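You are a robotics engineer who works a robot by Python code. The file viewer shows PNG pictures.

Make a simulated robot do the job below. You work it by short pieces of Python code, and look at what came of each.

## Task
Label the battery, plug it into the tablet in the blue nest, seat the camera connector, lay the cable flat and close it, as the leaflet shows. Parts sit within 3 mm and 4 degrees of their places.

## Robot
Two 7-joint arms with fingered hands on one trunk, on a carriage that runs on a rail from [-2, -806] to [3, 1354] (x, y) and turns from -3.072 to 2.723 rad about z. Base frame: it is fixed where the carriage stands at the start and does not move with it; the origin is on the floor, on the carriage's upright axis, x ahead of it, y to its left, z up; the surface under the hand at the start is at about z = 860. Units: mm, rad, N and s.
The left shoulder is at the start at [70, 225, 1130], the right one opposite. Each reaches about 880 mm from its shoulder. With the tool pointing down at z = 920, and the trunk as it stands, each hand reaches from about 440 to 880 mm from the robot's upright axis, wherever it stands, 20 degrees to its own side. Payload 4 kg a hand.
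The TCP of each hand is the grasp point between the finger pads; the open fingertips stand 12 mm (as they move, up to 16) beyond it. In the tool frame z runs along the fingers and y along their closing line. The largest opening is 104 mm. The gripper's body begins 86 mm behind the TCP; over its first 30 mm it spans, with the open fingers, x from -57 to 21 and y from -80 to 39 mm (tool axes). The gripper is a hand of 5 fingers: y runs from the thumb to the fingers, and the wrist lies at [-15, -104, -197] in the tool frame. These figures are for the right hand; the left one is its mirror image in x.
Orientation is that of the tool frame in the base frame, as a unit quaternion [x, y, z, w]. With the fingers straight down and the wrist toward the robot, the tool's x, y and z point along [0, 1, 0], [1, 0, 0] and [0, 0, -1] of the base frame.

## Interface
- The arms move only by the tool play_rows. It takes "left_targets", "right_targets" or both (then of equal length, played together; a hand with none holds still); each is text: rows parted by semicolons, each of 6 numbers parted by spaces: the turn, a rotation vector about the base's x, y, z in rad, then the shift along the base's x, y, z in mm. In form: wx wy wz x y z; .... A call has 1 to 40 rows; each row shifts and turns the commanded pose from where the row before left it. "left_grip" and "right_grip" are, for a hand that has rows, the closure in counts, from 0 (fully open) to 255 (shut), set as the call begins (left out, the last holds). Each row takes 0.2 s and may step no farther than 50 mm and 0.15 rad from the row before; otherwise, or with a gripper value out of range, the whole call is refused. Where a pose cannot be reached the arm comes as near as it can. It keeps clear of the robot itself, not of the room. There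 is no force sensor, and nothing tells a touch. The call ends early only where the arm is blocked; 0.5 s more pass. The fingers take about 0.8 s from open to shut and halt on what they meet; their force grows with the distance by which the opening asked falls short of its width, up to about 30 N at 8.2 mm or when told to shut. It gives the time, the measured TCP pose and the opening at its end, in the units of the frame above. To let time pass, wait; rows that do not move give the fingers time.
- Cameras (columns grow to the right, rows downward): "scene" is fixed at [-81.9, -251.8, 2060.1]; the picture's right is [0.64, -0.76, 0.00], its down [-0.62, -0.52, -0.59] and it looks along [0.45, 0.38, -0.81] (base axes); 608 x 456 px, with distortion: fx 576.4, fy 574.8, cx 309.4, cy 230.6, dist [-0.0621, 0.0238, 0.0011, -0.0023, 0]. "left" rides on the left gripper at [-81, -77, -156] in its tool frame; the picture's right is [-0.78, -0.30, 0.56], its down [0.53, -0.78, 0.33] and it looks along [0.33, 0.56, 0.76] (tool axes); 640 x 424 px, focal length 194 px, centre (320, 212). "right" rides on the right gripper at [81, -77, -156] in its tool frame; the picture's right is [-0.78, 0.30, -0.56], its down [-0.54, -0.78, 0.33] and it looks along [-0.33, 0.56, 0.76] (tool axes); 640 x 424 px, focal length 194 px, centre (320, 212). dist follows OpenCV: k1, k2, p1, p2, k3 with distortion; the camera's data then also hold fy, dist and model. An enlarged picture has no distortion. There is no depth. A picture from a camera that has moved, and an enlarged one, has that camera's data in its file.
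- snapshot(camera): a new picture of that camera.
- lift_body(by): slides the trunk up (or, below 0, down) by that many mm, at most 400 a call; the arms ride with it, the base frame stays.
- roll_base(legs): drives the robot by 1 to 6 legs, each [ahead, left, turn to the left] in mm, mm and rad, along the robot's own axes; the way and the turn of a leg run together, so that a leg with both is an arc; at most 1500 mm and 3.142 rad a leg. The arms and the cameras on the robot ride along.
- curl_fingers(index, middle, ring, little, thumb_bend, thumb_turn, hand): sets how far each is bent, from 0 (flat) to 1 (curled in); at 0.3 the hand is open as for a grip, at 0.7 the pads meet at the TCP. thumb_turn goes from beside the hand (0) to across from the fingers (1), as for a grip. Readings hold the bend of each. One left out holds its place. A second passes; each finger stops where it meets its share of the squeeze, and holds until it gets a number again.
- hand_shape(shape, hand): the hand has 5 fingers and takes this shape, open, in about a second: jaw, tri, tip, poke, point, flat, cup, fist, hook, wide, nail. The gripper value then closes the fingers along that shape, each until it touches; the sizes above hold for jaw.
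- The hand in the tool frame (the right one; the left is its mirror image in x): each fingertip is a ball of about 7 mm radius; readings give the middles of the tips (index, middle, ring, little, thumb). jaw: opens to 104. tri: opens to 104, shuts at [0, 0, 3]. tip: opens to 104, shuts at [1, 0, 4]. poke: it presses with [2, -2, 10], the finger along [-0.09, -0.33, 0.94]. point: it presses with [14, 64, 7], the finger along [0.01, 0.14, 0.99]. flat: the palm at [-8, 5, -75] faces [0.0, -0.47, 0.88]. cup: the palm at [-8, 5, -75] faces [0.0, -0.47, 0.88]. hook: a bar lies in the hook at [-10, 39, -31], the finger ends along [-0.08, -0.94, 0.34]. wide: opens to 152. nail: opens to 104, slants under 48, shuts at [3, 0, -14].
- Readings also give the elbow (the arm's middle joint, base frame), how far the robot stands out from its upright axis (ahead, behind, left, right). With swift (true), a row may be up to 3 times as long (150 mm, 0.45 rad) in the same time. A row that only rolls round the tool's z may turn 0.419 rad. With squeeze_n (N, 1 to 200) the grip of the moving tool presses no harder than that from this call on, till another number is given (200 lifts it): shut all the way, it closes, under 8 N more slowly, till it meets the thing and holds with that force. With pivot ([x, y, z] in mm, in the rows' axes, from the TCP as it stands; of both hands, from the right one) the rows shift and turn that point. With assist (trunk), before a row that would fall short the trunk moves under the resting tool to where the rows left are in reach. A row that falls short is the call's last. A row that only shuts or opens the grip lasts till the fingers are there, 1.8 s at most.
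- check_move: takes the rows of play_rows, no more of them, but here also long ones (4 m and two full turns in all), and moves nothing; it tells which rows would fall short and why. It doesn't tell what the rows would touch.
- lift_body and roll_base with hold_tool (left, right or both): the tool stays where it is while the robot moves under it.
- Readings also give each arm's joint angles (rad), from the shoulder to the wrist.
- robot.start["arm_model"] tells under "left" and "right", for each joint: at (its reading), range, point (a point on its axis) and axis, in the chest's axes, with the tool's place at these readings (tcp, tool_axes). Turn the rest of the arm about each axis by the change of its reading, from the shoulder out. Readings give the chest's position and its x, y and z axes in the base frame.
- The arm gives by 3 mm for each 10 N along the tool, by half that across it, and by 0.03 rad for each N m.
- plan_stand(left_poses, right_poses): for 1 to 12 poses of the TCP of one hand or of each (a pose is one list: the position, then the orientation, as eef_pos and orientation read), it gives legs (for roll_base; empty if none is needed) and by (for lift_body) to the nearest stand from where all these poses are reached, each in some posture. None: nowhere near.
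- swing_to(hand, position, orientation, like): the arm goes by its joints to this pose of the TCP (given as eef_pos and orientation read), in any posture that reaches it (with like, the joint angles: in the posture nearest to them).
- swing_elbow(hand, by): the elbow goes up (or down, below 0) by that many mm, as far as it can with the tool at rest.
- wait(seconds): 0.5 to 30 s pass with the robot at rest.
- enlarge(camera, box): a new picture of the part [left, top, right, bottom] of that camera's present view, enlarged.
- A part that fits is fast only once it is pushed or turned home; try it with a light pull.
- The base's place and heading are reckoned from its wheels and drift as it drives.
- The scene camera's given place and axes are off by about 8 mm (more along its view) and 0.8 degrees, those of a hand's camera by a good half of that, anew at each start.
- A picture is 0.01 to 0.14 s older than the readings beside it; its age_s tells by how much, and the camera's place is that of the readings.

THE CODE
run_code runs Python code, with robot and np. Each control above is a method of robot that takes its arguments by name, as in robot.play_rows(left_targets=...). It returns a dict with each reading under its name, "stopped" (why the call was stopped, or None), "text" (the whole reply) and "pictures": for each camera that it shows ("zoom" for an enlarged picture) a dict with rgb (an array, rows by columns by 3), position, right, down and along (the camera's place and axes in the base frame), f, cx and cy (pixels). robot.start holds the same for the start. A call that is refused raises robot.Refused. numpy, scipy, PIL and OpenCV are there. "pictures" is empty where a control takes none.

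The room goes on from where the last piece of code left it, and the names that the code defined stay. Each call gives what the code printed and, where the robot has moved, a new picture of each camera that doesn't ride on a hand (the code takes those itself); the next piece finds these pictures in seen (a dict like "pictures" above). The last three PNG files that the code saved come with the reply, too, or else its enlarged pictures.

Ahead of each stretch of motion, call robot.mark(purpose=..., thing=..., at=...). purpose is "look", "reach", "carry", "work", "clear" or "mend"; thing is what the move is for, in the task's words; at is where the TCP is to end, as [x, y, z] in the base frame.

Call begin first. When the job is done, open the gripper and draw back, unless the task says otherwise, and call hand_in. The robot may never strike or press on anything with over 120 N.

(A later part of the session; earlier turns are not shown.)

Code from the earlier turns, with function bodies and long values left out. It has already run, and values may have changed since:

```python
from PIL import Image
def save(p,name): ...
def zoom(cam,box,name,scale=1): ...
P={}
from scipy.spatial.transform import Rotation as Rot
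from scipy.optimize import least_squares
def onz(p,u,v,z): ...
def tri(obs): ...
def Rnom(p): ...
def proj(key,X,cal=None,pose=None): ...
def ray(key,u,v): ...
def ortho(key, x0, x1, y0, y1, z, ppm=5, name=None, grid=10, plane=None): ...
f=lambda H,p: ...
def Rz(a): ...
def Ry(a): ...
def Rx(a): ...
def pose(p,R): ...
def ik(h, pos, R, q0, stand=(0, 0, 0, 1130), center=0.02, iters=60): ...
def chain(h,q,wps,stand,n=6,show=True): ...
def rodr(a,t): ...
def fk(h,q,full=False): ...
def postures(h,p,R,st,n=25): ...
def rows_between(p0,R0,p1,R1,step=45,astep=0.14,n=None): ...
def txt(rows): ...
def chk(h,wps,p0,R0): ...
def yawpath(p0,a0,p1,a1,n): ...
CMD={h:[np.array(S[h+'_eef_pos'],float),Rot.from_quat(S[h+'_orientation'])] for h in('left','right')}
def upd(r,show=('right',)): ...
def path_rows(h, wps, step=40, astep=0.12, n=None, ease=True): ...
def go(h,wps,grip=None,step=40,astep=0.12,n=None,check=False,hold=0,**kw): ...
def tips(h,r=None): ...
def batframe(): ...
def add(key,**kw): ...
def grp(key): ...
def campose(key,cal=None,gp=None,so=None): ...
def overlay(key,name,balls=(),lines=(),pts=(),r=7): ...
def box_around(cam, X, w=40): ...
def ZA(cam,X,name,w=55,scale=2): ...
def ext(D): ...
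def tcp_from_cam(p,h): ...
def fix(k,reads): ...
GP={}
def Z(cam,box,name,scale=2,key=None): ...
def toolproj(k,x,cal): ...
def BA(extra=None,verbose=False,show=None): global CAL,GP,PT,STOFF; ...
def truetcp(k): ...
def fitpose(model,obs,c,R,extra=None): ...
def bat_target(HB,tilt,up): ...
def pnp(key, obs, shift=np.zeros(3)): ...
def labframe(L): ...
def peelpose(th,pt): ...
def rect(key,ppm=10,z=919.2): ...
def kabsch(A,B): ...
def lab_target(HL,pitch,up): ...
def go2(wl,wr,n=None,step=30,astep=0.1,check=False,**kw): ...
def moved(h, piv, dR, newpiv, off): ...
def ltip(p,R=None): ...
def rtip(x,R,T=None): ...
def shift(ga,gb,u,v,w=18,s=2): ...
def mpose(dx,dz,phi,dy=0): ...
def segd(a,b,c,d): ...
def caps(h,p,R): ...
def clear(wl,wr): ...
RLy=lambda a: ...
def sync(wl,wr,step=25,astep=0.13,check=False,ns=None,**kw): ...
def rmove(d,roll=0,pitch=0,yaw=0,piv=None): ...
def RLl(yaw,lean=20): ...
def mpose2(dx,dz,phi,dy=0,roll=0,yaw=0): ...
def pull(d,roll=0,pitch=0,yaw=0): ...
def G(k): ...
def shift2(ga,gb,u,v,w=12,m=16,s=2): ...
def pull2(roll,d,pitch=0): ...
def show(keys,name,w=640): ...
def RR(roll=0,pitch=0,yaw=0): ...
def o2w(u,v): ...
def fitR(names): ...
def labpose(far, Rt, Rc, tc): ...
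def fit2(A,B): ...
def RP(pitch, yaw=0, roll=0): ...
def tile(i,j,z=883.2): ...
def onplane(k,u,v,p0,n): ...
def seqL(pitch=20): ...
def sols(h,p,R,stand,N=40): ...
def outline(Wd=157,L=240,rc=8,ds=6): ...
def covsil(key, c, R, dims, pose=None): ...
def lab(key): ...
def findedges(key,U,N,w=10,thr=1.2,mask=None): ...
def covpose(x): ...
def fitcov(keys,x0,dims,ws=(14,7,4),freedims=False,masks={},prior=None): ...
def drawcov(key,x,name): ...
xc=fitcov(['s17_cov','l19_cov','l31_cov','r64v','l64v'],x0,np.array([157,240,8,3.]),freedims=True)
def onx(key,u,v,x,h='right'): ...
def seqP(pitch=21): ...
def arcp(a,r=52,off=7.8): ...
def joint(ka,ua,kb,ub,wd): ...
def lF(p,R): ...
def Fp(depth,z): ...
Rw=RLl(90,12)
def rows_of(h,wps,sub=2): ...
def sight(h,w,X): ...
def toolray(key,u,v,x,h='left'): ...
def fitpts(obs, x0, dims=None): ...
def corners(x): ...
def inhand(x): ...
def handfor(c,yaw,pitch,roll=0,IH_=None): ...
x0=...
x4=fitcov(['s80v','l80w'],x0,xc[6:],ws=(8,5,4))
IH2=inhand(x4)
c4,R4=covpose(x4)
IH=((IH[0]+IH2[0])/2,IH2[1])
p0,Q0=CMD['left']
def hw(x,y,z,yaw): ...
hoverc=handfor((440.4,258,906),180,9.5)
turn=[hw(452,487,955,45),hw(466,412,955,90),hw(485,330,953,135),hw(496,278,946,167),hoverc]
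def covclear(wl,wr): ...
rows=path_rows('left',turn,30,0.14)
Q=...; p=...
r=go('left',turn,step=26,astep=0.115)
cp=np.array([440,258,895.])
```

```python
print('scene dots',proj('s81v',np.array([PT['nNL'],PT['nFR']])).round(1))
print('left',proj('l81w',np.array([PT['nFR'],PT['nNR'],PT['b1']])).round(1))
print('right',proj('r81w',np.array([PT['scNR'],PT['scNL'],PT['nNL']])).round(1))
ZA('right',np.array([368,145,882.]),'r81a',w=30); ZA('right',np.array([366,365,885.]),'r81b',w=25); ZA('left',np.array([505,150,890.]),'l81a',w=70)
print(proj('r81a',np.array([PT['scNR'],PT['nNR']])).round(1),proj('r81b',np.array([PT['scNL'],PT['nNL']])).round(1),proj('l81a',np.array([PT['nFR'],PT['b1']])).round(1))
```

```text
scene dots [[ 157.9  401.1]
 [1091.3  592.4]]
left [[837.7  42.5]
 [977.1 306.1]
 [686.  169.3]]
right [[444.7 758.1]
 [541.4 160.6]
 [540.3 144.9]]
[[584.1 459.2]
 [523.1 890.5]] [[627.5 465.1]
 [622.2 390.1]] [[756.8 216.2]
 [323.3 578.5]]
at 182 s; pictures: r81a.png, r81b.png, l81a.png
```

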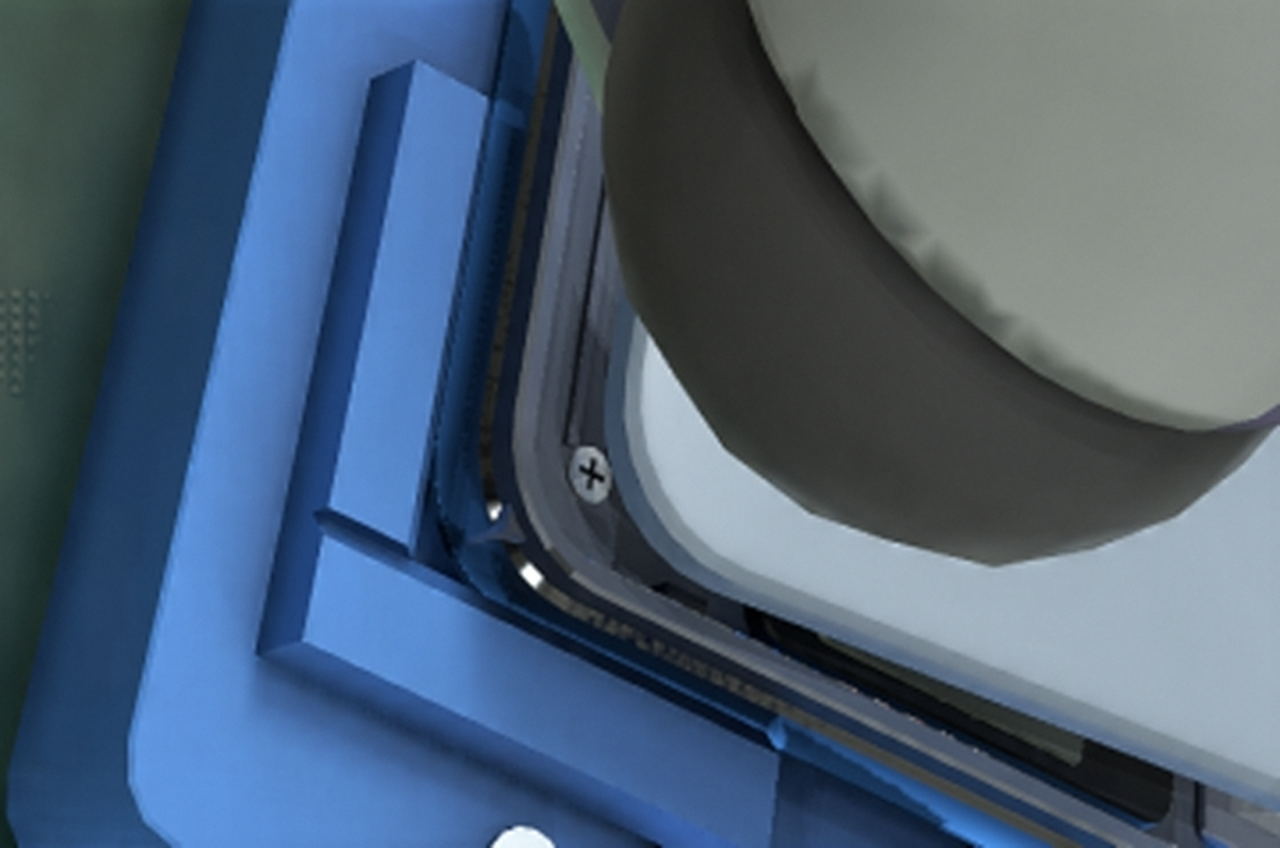

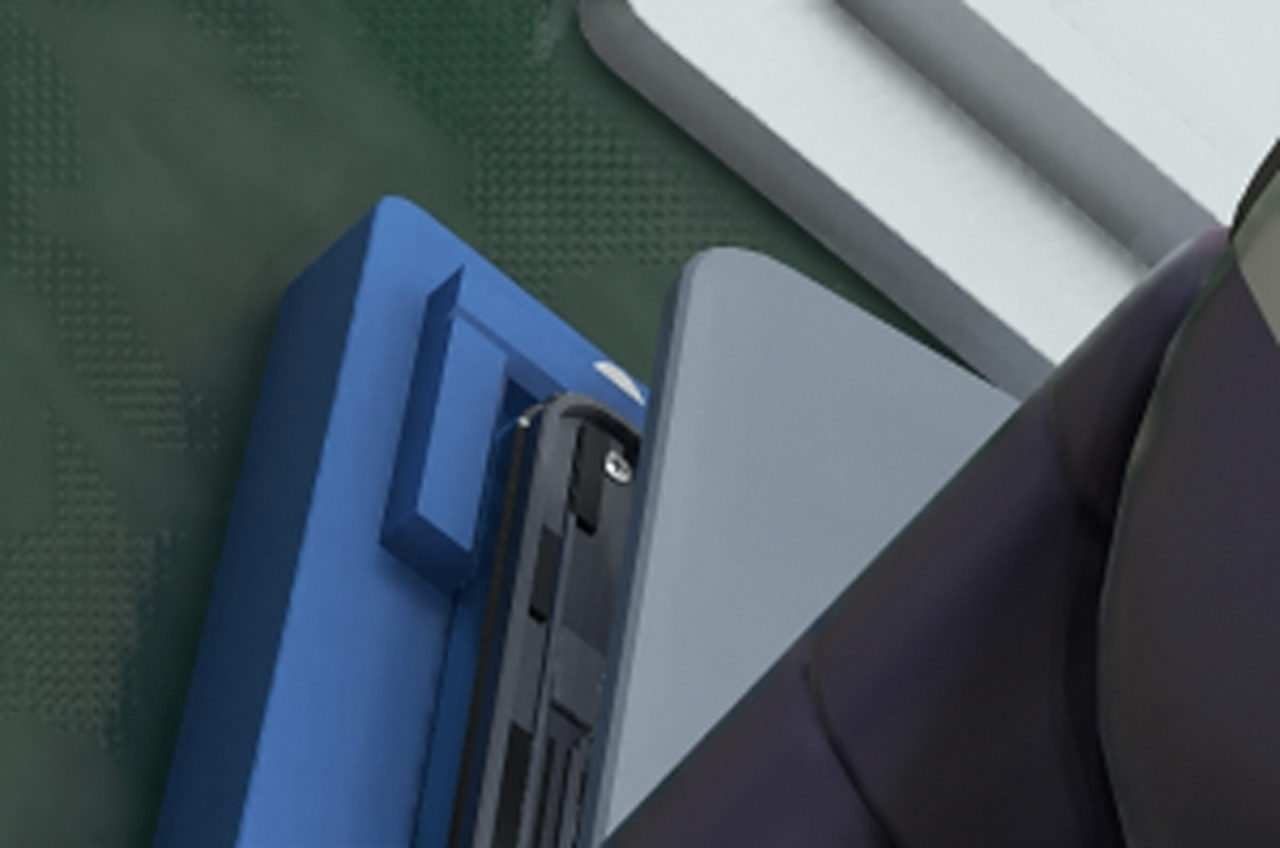

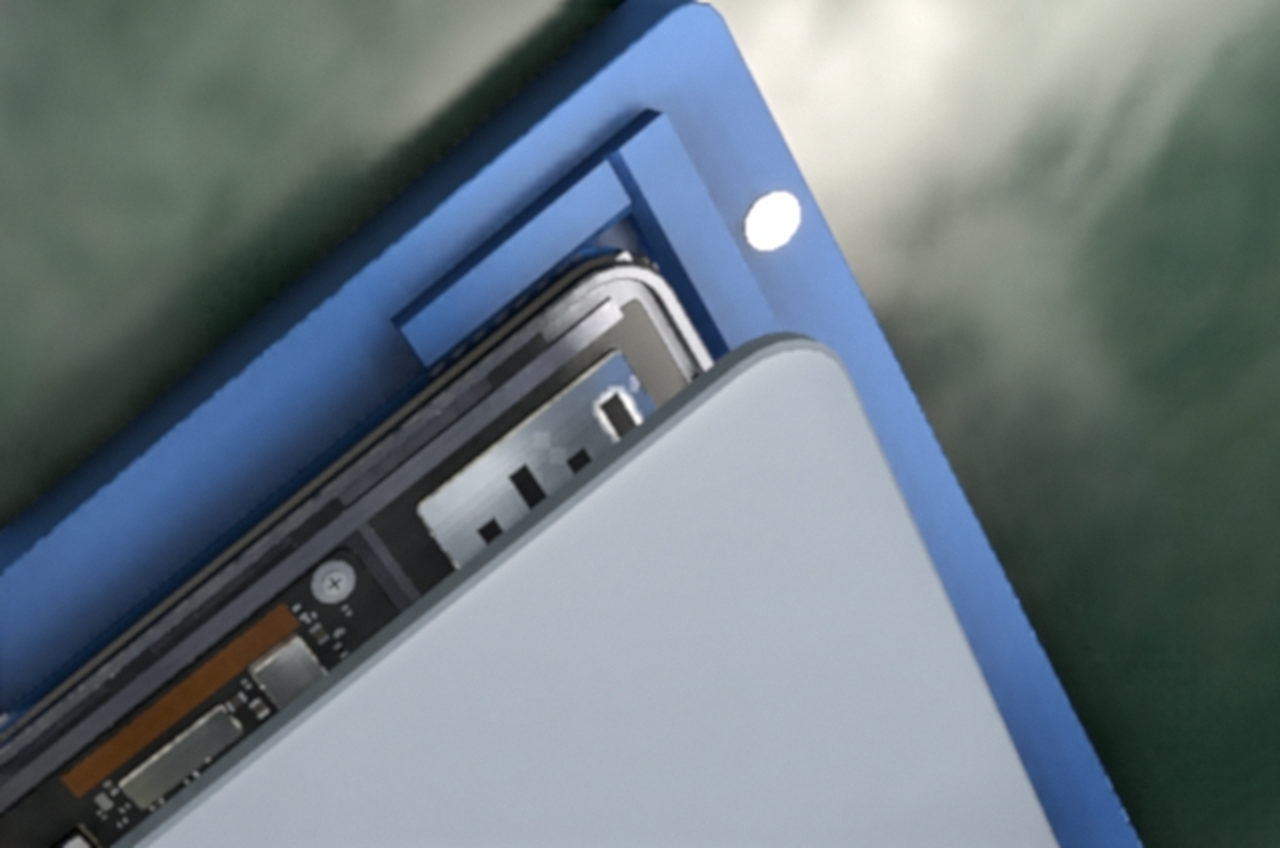

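```python
def pnpm(obs,sa=0.003,st=1.2):
    g=grp(obs[0][0]);assert all(grp(o[0])==g for o in obs)
    def f(x):
        r=[]
        for k,n,u,v in obs:
            X=PT[n] if isinstance(n,str) else np.array(n,float);mm=np.linalg.norm(campose(k)[0]-X)/P[k]['f']/P[k].get('scale',1)
            r.append((proj(k,X,pose=campose(k,gp={g:x}))-[u,v])*mm/0.3)
        return np.r_[np.concatenate(r),x[:3]/sa,x[3:]/st]
    s=least_squares(f,np.zeros(6),loss='soft_l1',f_scale=2);GP[g]=s.x;print(obs[0][0],'res mm',(np.linalg.norm(s.fun[:2*len(obs)].reshape(-1,2),axis=1)*.3).round(2),np.degrees(s.x[:3]).round(2),s.x[3:].round(2))
pnpm([('r81a','scNR',590,474),('r81b','scNL',617,467),('r81b','nNL',621,384)])
pnpm([('l81a','nFR',773,220),('l81a','b1',333,582),('l81w','nNR',980,307)])
x0=fitpts([('s81v',498,56,-1,-1),('s81v',1078,475,-1,1),('s81v',166,410,1,-1),('l81w',858,90,-1,1),('l81w',981,360,1,1),('l81w',545,630,1,-1)],np.array([440,258,906,180,9.5,0.]))
mk={'r81w':lambda u:(u[1]<240 and u[0]<610) or (u[1]>765 and u[0]<700),'r81a':lambda u:u[1]>330,'r81b':lambda u:u[0]<1000 and u[1]<820,'s81v':lambda u:not((u[1]>660) or (715<u[0]<850 and u[1]<320)),'l81w':lambda u:u[0]>570 or u[1]>570}
x5=fitcov(['s81v','l81w','l81a','r81a','r81b'],x0,xc[6:],ws=(10,6,4),masks=mk,freedims=True)
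print(corners(x5));IH3=inhand(x5);print(IH3[0],IH[0],np.degrees((IH[1].inv()*IH3[1]).as_rotvec()))
c5,R5=covpose(x5);print('tips',R5.inv().apply(tips('left')[[0,1,4]]-c5).round(1))
drawcov('r81a',x5,'d1');drawcov('r81b',x5,'d2');drawcov('l81a',x5,'d3')
```

```text
r81a res mm [0.18 0.57 0.47] [ 0.05  0.04 -0.17] [-0.12  1.08 -0.53]
l81a res mm [0.43 0.22 0.16] [0.07 0.03 0.06] [ 1.13  0.68 -0.46]
[439.8 257.4 903.5 179.8  10.   -1.9] [-1. -2.  1.  0. -5. -1.  1. -4. -1.  3.  2. -4.]
[440.3  257.42 902.82 180.26   9.93  -2.27 159.16 238.9    8.01   5.93] {'s81v': (85, 0.12), 'l81w': (93, 0.17), 'l81a': (24, 0.14), 'r81a': (7, 0.31), 'r81b': (11, 0.02)}
[[515.8 375.7 920.9]
 [518.5 139.9 911.7]
 [362.1 375.  894. ]
 [364.8 139.2 884.8]]
[-5.16  4.71 64.87] [-4.77  1.83 63.48] [-2.31  0.42  0.26]
tips [[-61.7   6.5  -2.2]
 [-60.6 -13.1  -1.6]
 [-69.8  -0.2   9.7]]
at 182 s; pictures: d1.png, d2.png, d3.png
```

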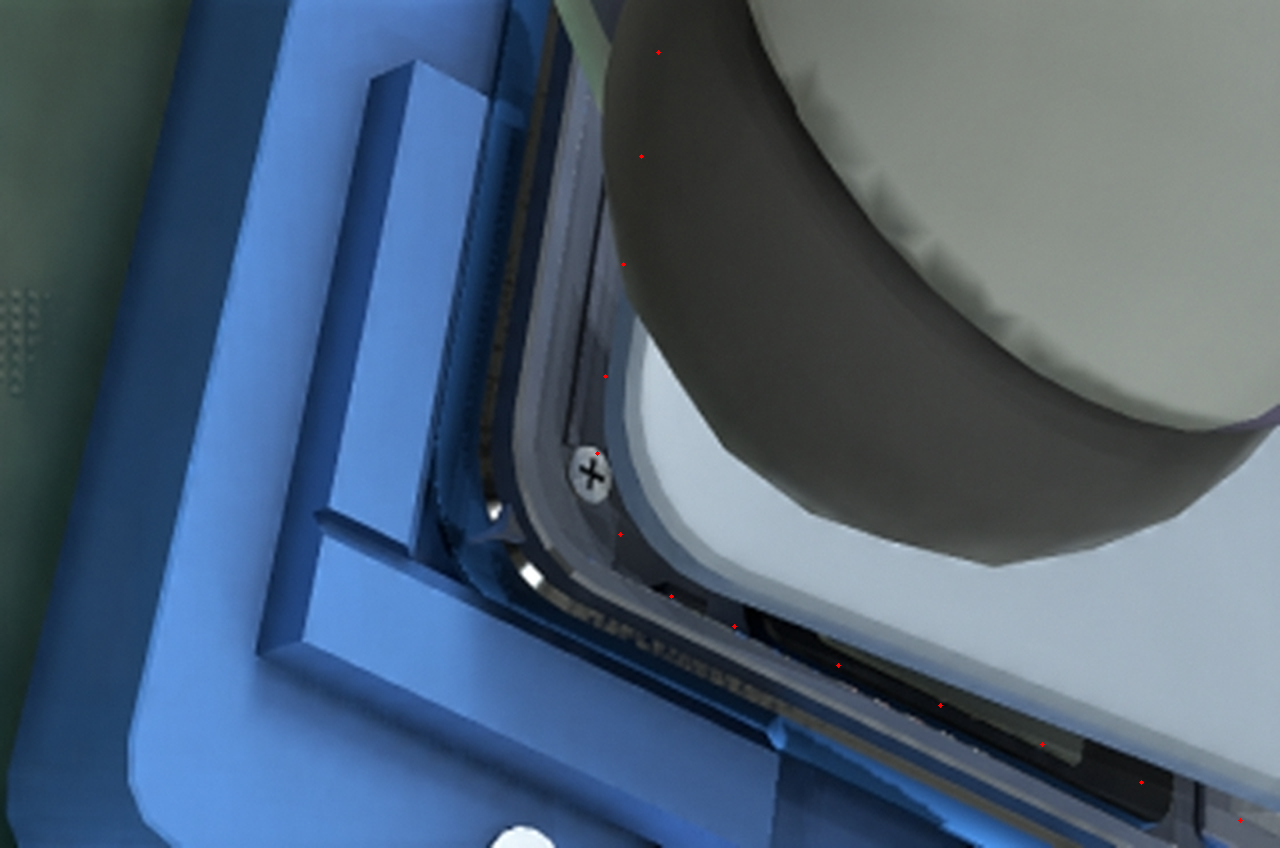

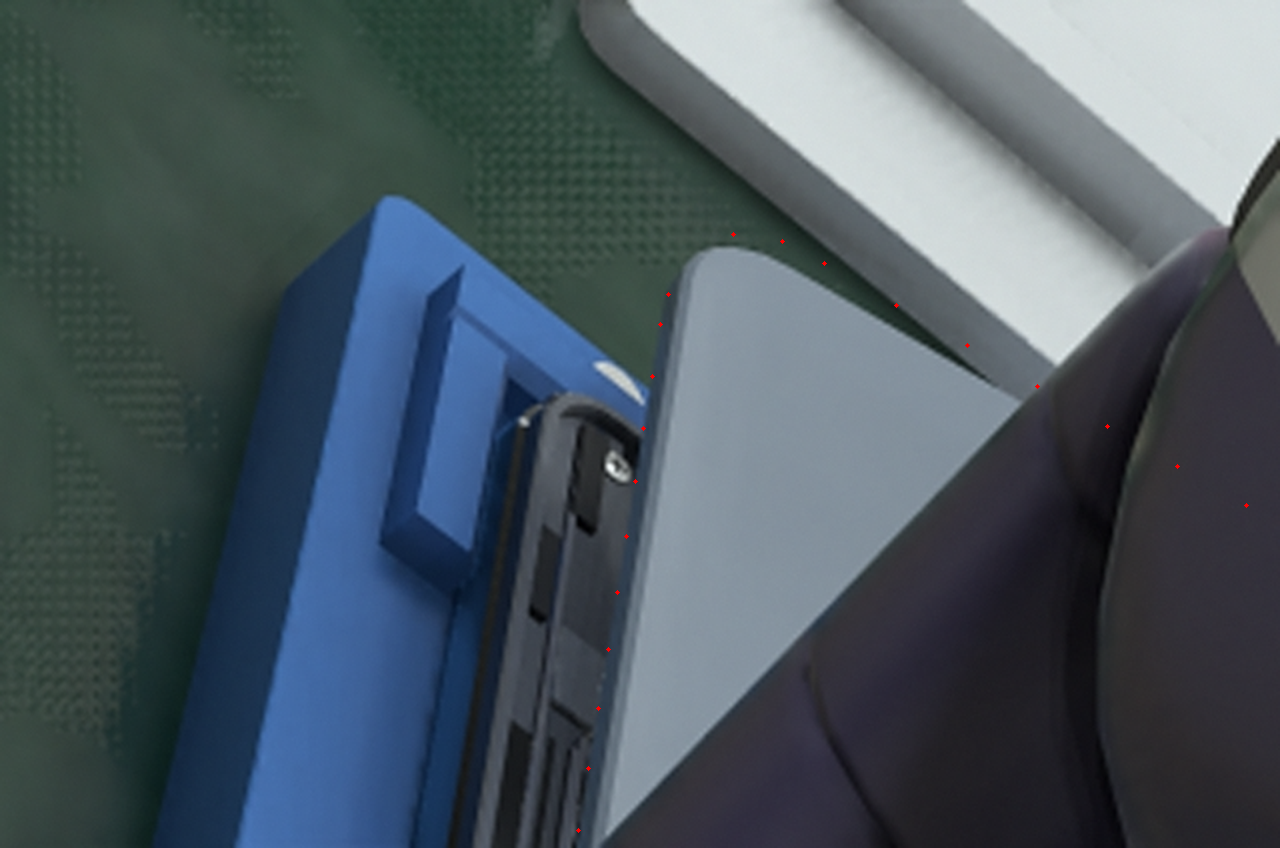

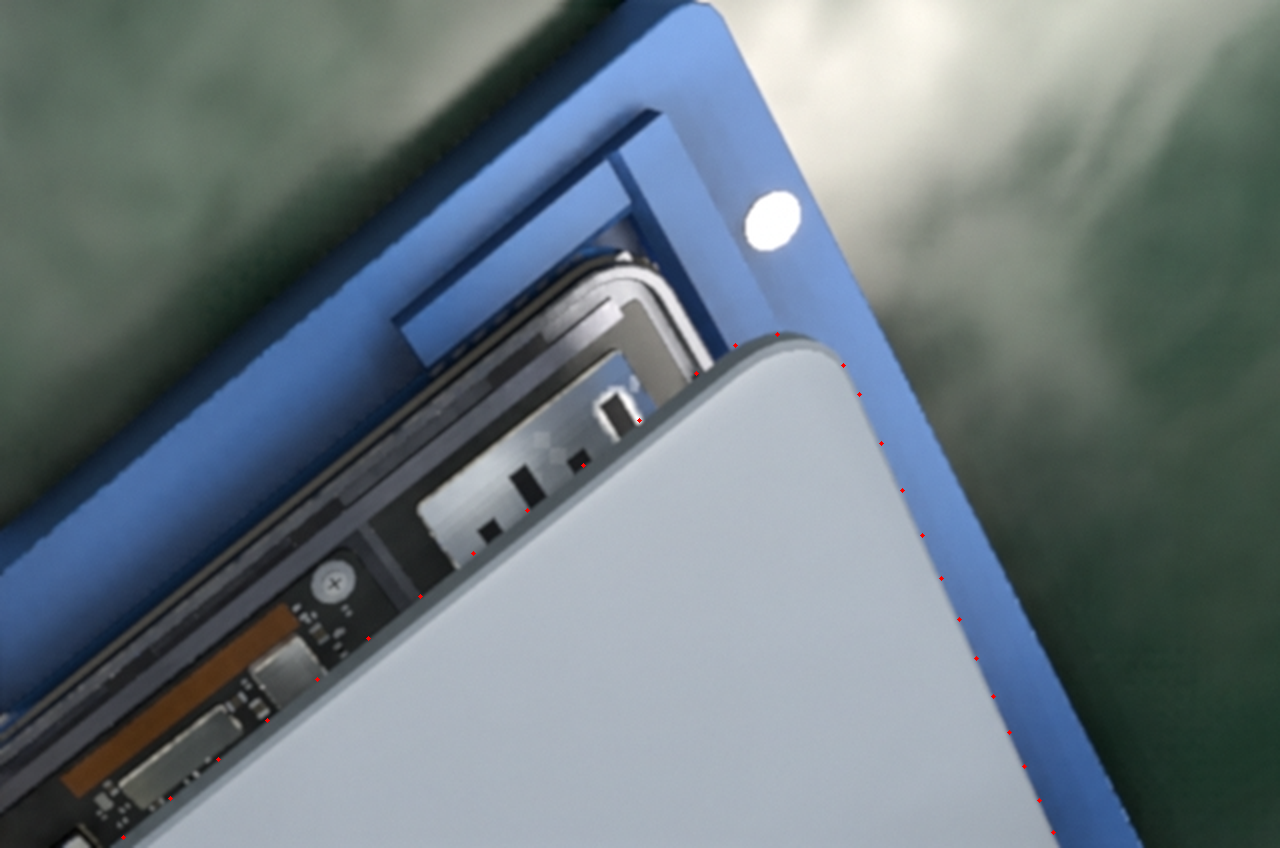

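```python
def outline(Wd=157,L=240,rc=8,ds=6,na=3):
    pts=[];ns=[];a,b=Wd/2,L/2
    for sx,sy,a0 in ((1,1,0),(-1,1,90),(-1,-1,180),(1,-1,270)):
        for t in np.radians(a0+np.linspace(0,90,7)):
            n=np.array([np.cos(t),np.sin(t)]);pts.append(np.array([sx*(a-rc),sy*(b-rc)])+rc*n);ns.append(n)
    for s in (1,-1):
        for y in np.linspace(-110,110,int(220/ds)): pts.append([s*a,y*(b-12)/110]);ns.append([s,0])
        for x in np.linspace(-68,68,int(136/ds)): pts.append([x*(a-12)/68,s*b]);ns.append([0,s])
    return np.array(pts,float),np.array(ns,float)
def fitman(obs,x0,sd=(1,1,1,.1),prior=None,show=True):
    x=np.array(x0,float);d0=x[6:].copy()
    for it in range(3):
        idx={k:[np.linalg.norm(covsil(k,*covpose(x),x[6:])[0]-u,axis=1).argmin() for u in np.array(v,float)] for k,v in obs.items()}
        def f(x,split=False):
            r=[]
            for k,v in obs.items():
                U,N=covsil(k,*covpose(x),x[6:]);i=idx[k];mm=np.linalg.norm(campose(k)[0]-x[:3])/P[k]['f']/P[k].get('scale',1)
                r.append(((U[i]-np.array(v))*N[i]).sum(1)*mm)
            return r if split else np.r_[np.concatenate(r)/.3,(x[6:]-d0)/np.array(sd),(prior(x) if prior else [])]
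        x=least_squares(f,x,loss='soft_l1',f_scale=1.5).x
    print(x.round(2))
    if show:
        for k,r in zip(obs,f(x,True)): print(' ',k,r.round(1))
    return x
obs81={'r81a':[(612,340),(606,400),(612,470),(640,540),(700,592),(800,632),(1000,710),(1200,782)],
 'r81b':[(662,310),(641,440),(618,610),(590,790),(725,247),(780,260),(900,331),(1000,388)],
 'l81a':[(455,571),(700,378),(200,778),(785,334),(850,378),(900,495),(1000,722)],
 'l81w':[(900,414),(700,541),(600,602),(450,605),(360,576),(940,265)],
 's81v':[(400,143),(300,255),(200,363),(600,124),(700,195),(900,336),(1020,421),(1050,522),(960,632),(250,498),(400,614)]}
x5=fitman(obs81,np.r_[440.3,257.4,904.5,180.2,9.9,-2.2,160,240,8.3,2.6])
print(corners(x5));IH3=inhand(x5);c5,R5=covpose(x5);print('tips',R5.inv().apply(tips('left')[[0,1,4]]-c5).round(1))
drawcov('s81v',x5,'d1');drawcov('r81a',x5,'d2')
```

```text
[439.72 257.38 904.28 180.24   9.42  -2.07 160.67 239.22   8.34   2.59]
  r81a [-0.2  0.1  0.2  0.   0.3  0.2  0.2  0.7]
  r81b [0.  0.  0.3 0.4 0.5 0.2 0.3 0.2]
  l81a [-0.4  0.  -0.1 -0.3 -0.7 -0.3 -0. ]
  l81w [ 1.1 -0.3 -0.1 -2.5 -3.   1.2]
  s81v [-1.   0.3  0.7  0.5  0.5  0.1 -0.1 -0.6 -1.3 -1.5 -1.4]
[[515.5 375.6 921.2]
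 [517.9 139.8 912.8]
 [361.6 375.  895.7]
 [364.  139.1 887.3]]
tips [[-62.    6.4  -3.2]
 [-61.  -13.1  -2.5]
 [-70.   -0.2   8.8]]
at 182 s; pictures: d1.png, d2.png
```

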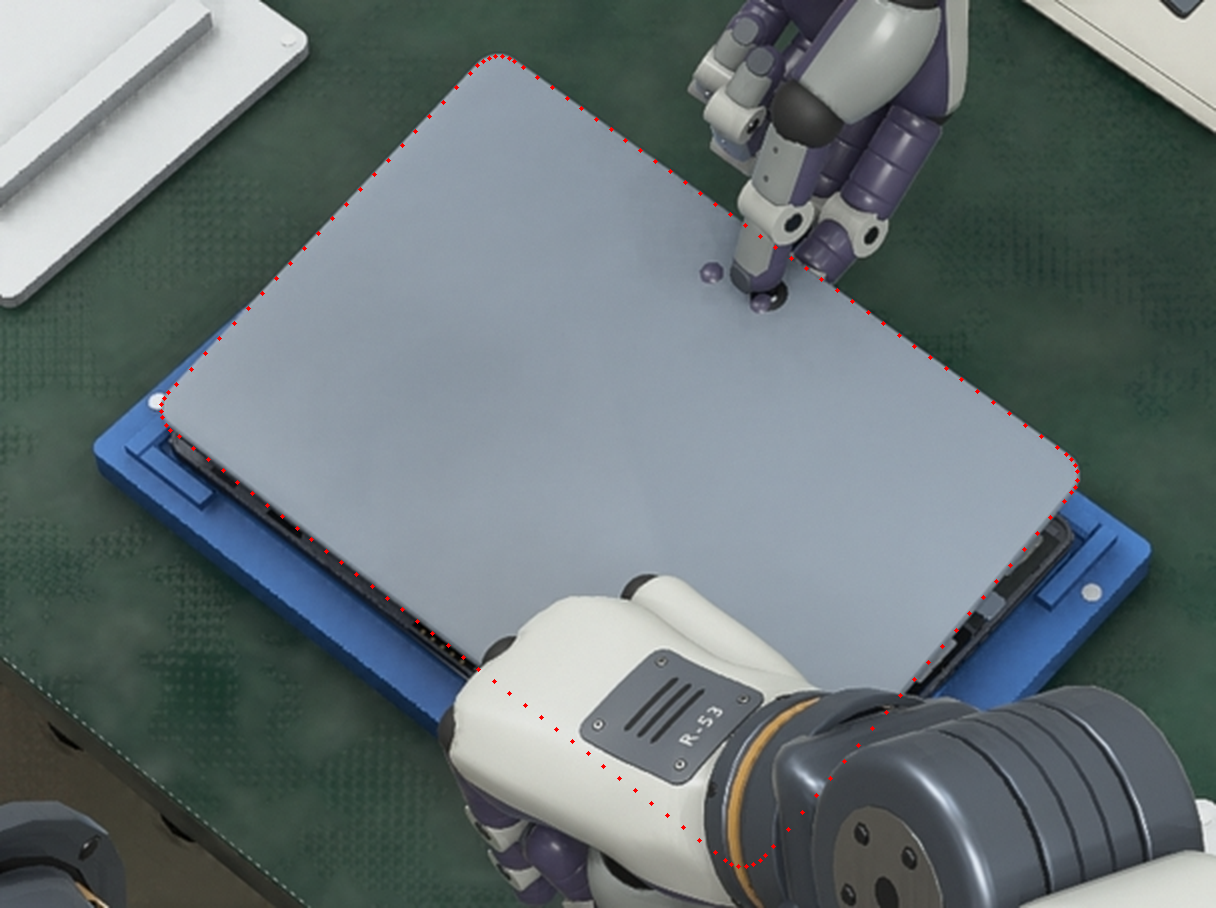

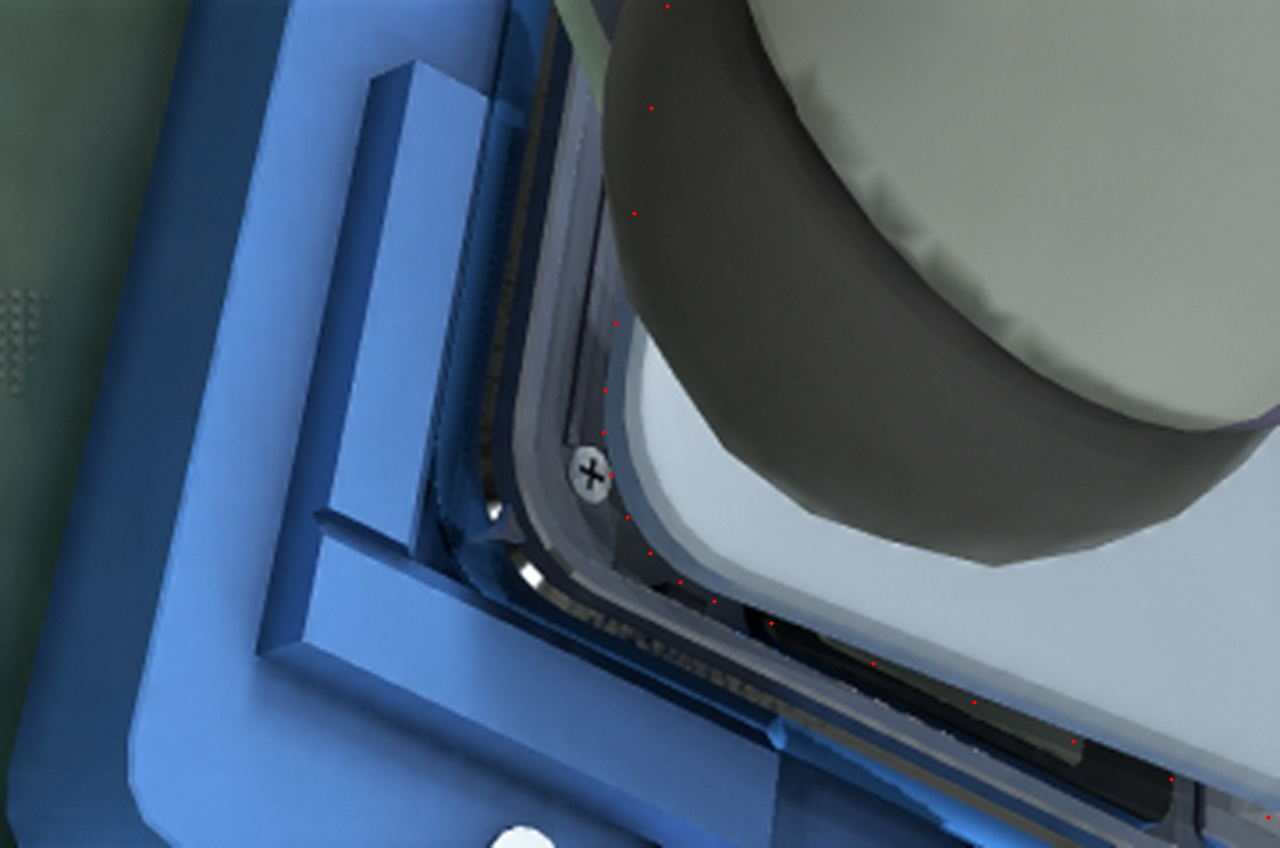

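```python
xm=np.r_[440.0,257.4,903.8,180.25,9.65,-2.15,x5[6:]];IH=inhand(xm)
def setpose(pitch,zedge,xedge=360.6,y=257.9,roll=0.3):
    return handfor((xedge+80*np.cos(np.radians(pitch)),y,zedge+80*np.sin(np.radians(pitch))),179.95,pitch,roll)
wl=[setpose(10.7,885),setpose(11,878.6)]
offR=np.array([-1,-1.3,2.3]);TP=np.array([2.3,0.8,3.])
wr=[rtip((345,225,925),Rw,TP),rtip((368.5,257,900),Rw,TP)]
print(CMD['left'][0],wl[-1][0],clear(wl[-1],wr[-1]))
robot.mark(purpose='carry',thing='cover',at=[float(v) for v in wl[-1][0]])
r=go2(wl,wr,n=8)
print(tips('left').round(1),tips('right')[0])
ZA('left',np.array([505,150,890.]),'l82a',w=70);ZA('left',cp,'l82w',w=200);ZA('right',np.array([366,365,882.]),'r82b',w=30);ZA('right',np.array([368,145,882.]),'r82a',w=45); ZA('scene',cp,'s82v',w=78)
drawn=None
ZA('right',np.array([366,365,882.]),'r82b',w=30);ZA('right',np.array([368,145,882.]),'r82a',w=45); ZA('scene',cp,'s82v',w=78)
```

```text
[497.59 263.35 933.49] [496.09 264.38 924.64] [(53, 'th', 'lit'), (60, 'th2', 'palmB'), (63, 'th2', 'lit')]
left t 183.7 pos [493.9 264.  924.9] err [-2.19 -0.38  0.26] rerr deg [-0.16  0.02  0.23] gap 0.5 
  q [ 1.23  0.13 -1.53  0.87  1.69 -1.65  0.67] bend [0.56, 0.58, 0.95, 0.96, 0.8, 1.0] 
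  tips [[-10.1, 23.6, 4.9], [9.3, 20.9, 5.5], [24.4, -6.9, -55.1], [35.5, -7.6, -62.1], [-4.5, 13.5, -6.0]]
right t 183.7 pos [370.7 255.5 900.6] err [-1.1  -1.39  0.13] rerr deg [ 0.17 -0.11 -0.01] gap 0.0 
  q [ 1.08  0.7  -1.72  1.98 -1.82  0.49  2.76] bend [0.71, 0.93, 0.95, 0.96, 1.0, 1.0] 
  tips [[1.8, 1.1, 2.8], [-8.6, -3.5, -47.4], [-24.9, -6.3, -55.6], [-37.5, -9.9, -61.1], [5.8, -3.6, -41.4]]
[[499.4 251.4 902.7]
 [498.2 271.  902.9]
 [541.3 290.  952.4]
 [547.6 301.2 954.9]
 [505.  258.2 915.8]] [368.91 257.17 898.09]
at 184 s; pictures: scene, r82b.png, r82a.png, s82v.png
```

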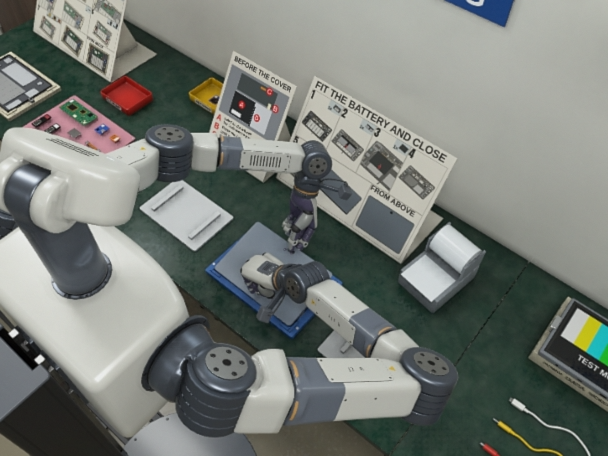

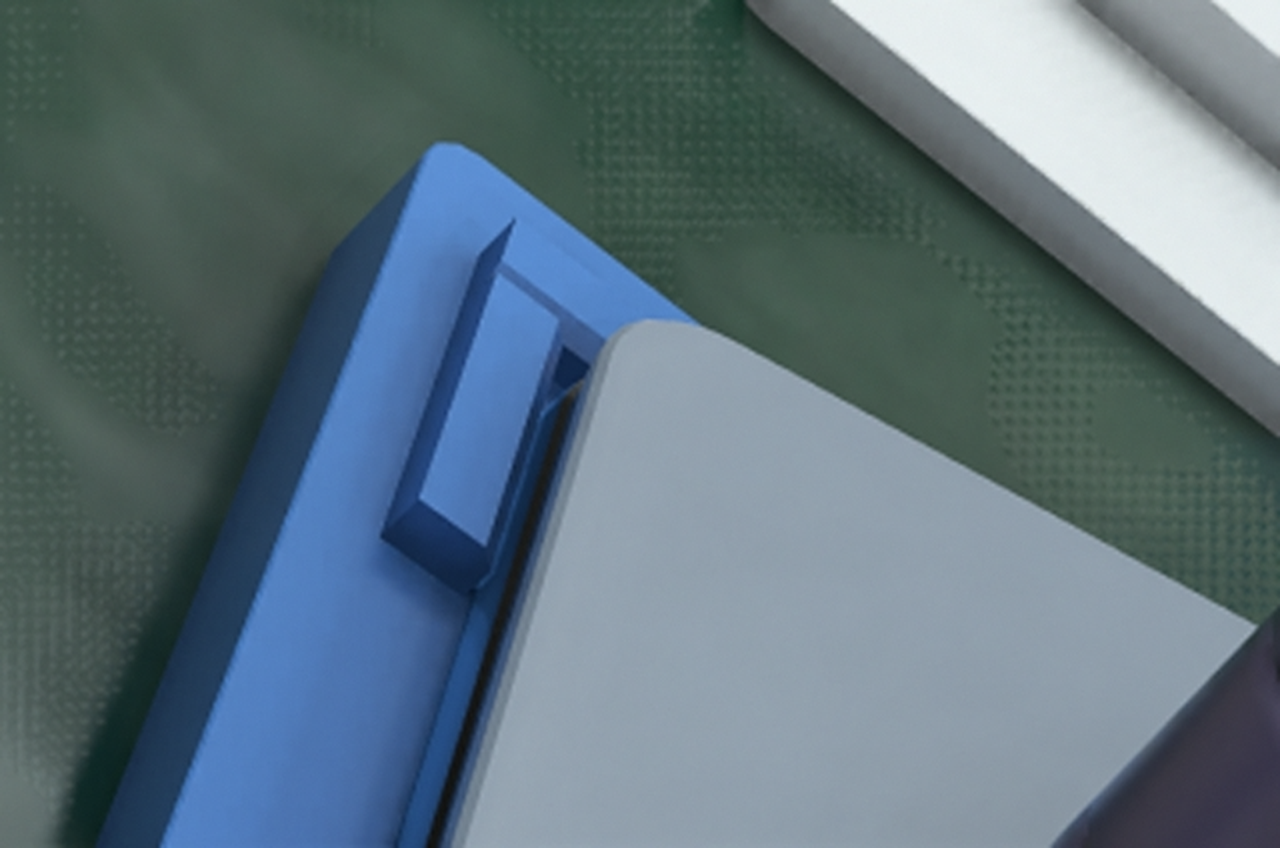

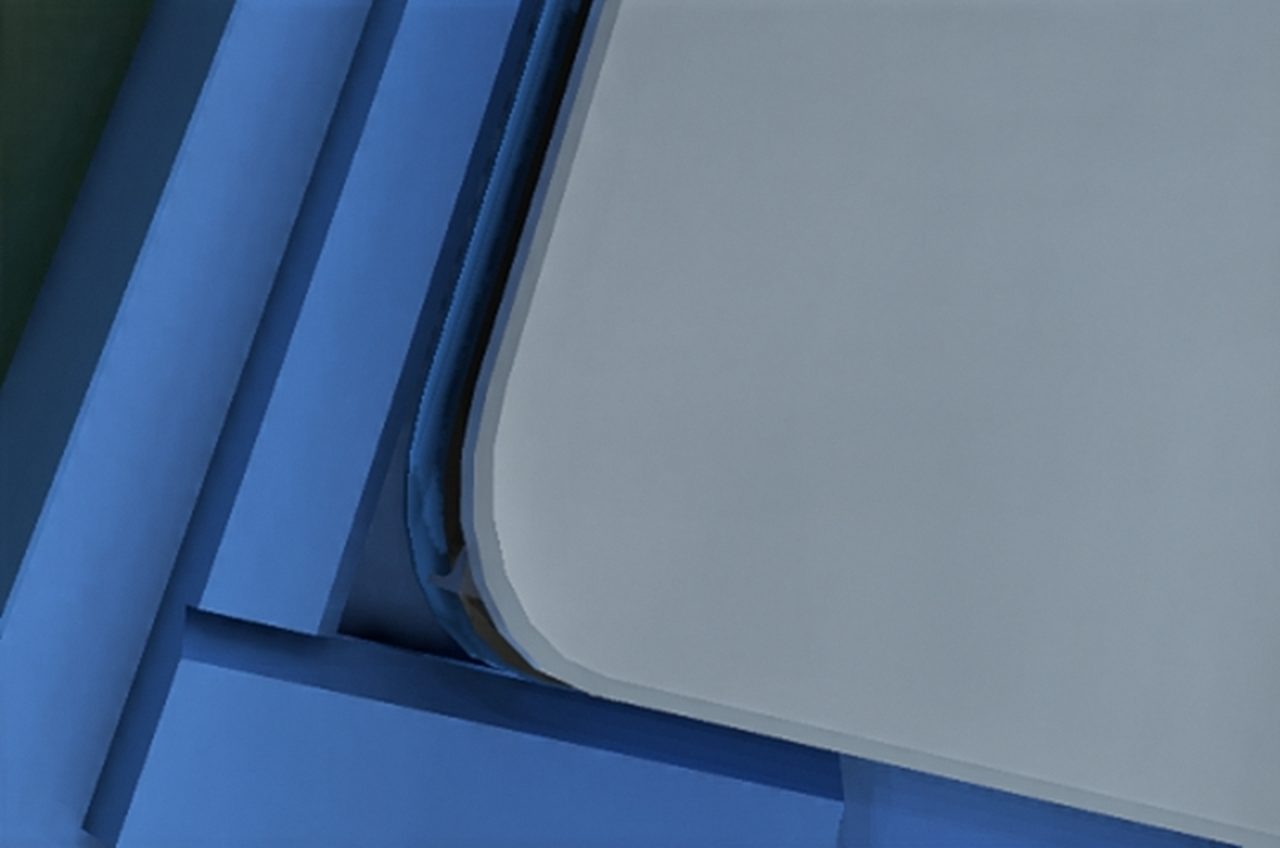

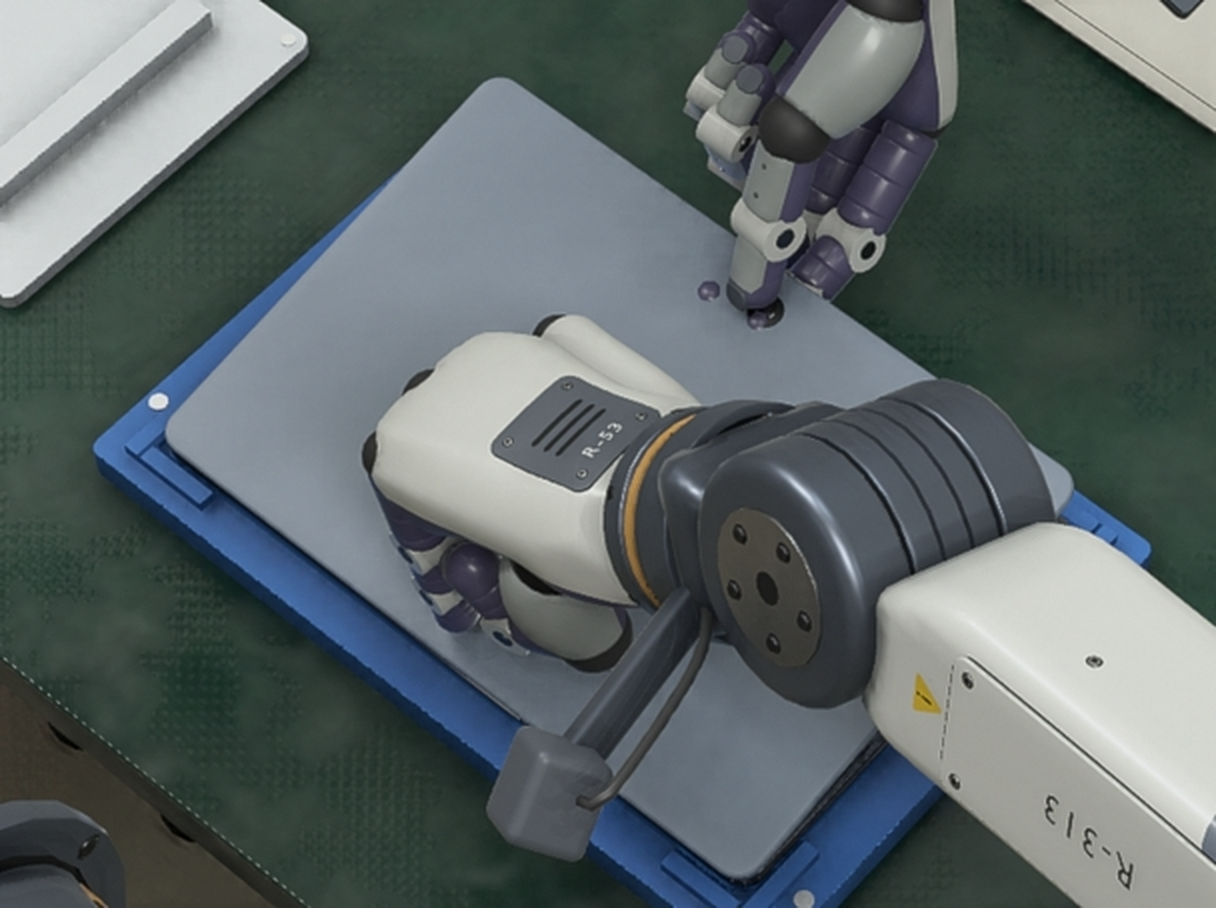

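```python
PT['kNR1'],e1=tri([('r81a',303,642),('r68u',477,41)]);PT['kNL1'],e2=tri([('r81b',418,512),('s81v',204,495)]);PT['kNL2'],e3=tri([('r81b',464,266),('s81v',127,446)])
print(PT['kNR1'],e1,PT['kNL1'],e2,PT['kNL2'],e3)
ZA('right',np.array([366,135,878.]),'r82c',w=70)
print(proj('r82c',np.array([PT['nNR'],PT['kNR1']])).round(1),proj('r82b',np.array([PT['kNL1'],PT['kNL2']])).round(1),proj('l82a',np.array([PT['nFR'],PT['b1']])).round(1),proj('l82w',PT['nNR']))
for k in ['l82a','l82w']:
    s=P[k]['scale'];im=Image.fromarray(np.asarray(P[k]['rgb']).astype(np.uint8));im.resize((im.width*s,im.height*s),Image.LANCZOS).save('v_'+k+'.png')
```

```text
[352.32 132.38 875.8 ] [0.98 0.98] [355.86 354.91 874.4 ] [1.18 1.18] [353.62 384.66 876.01] [0.11 0.11]
[[629.9 992.7]
 [416.8 792.8]] [[445.9 510.2]
 [520.  222.1]] [[749.9 216.7]
 [325.2 591.1]] [979.05 297.29]
at 184 s; pictures: r82c.png, v_l82a.png, v_l82w.png
```

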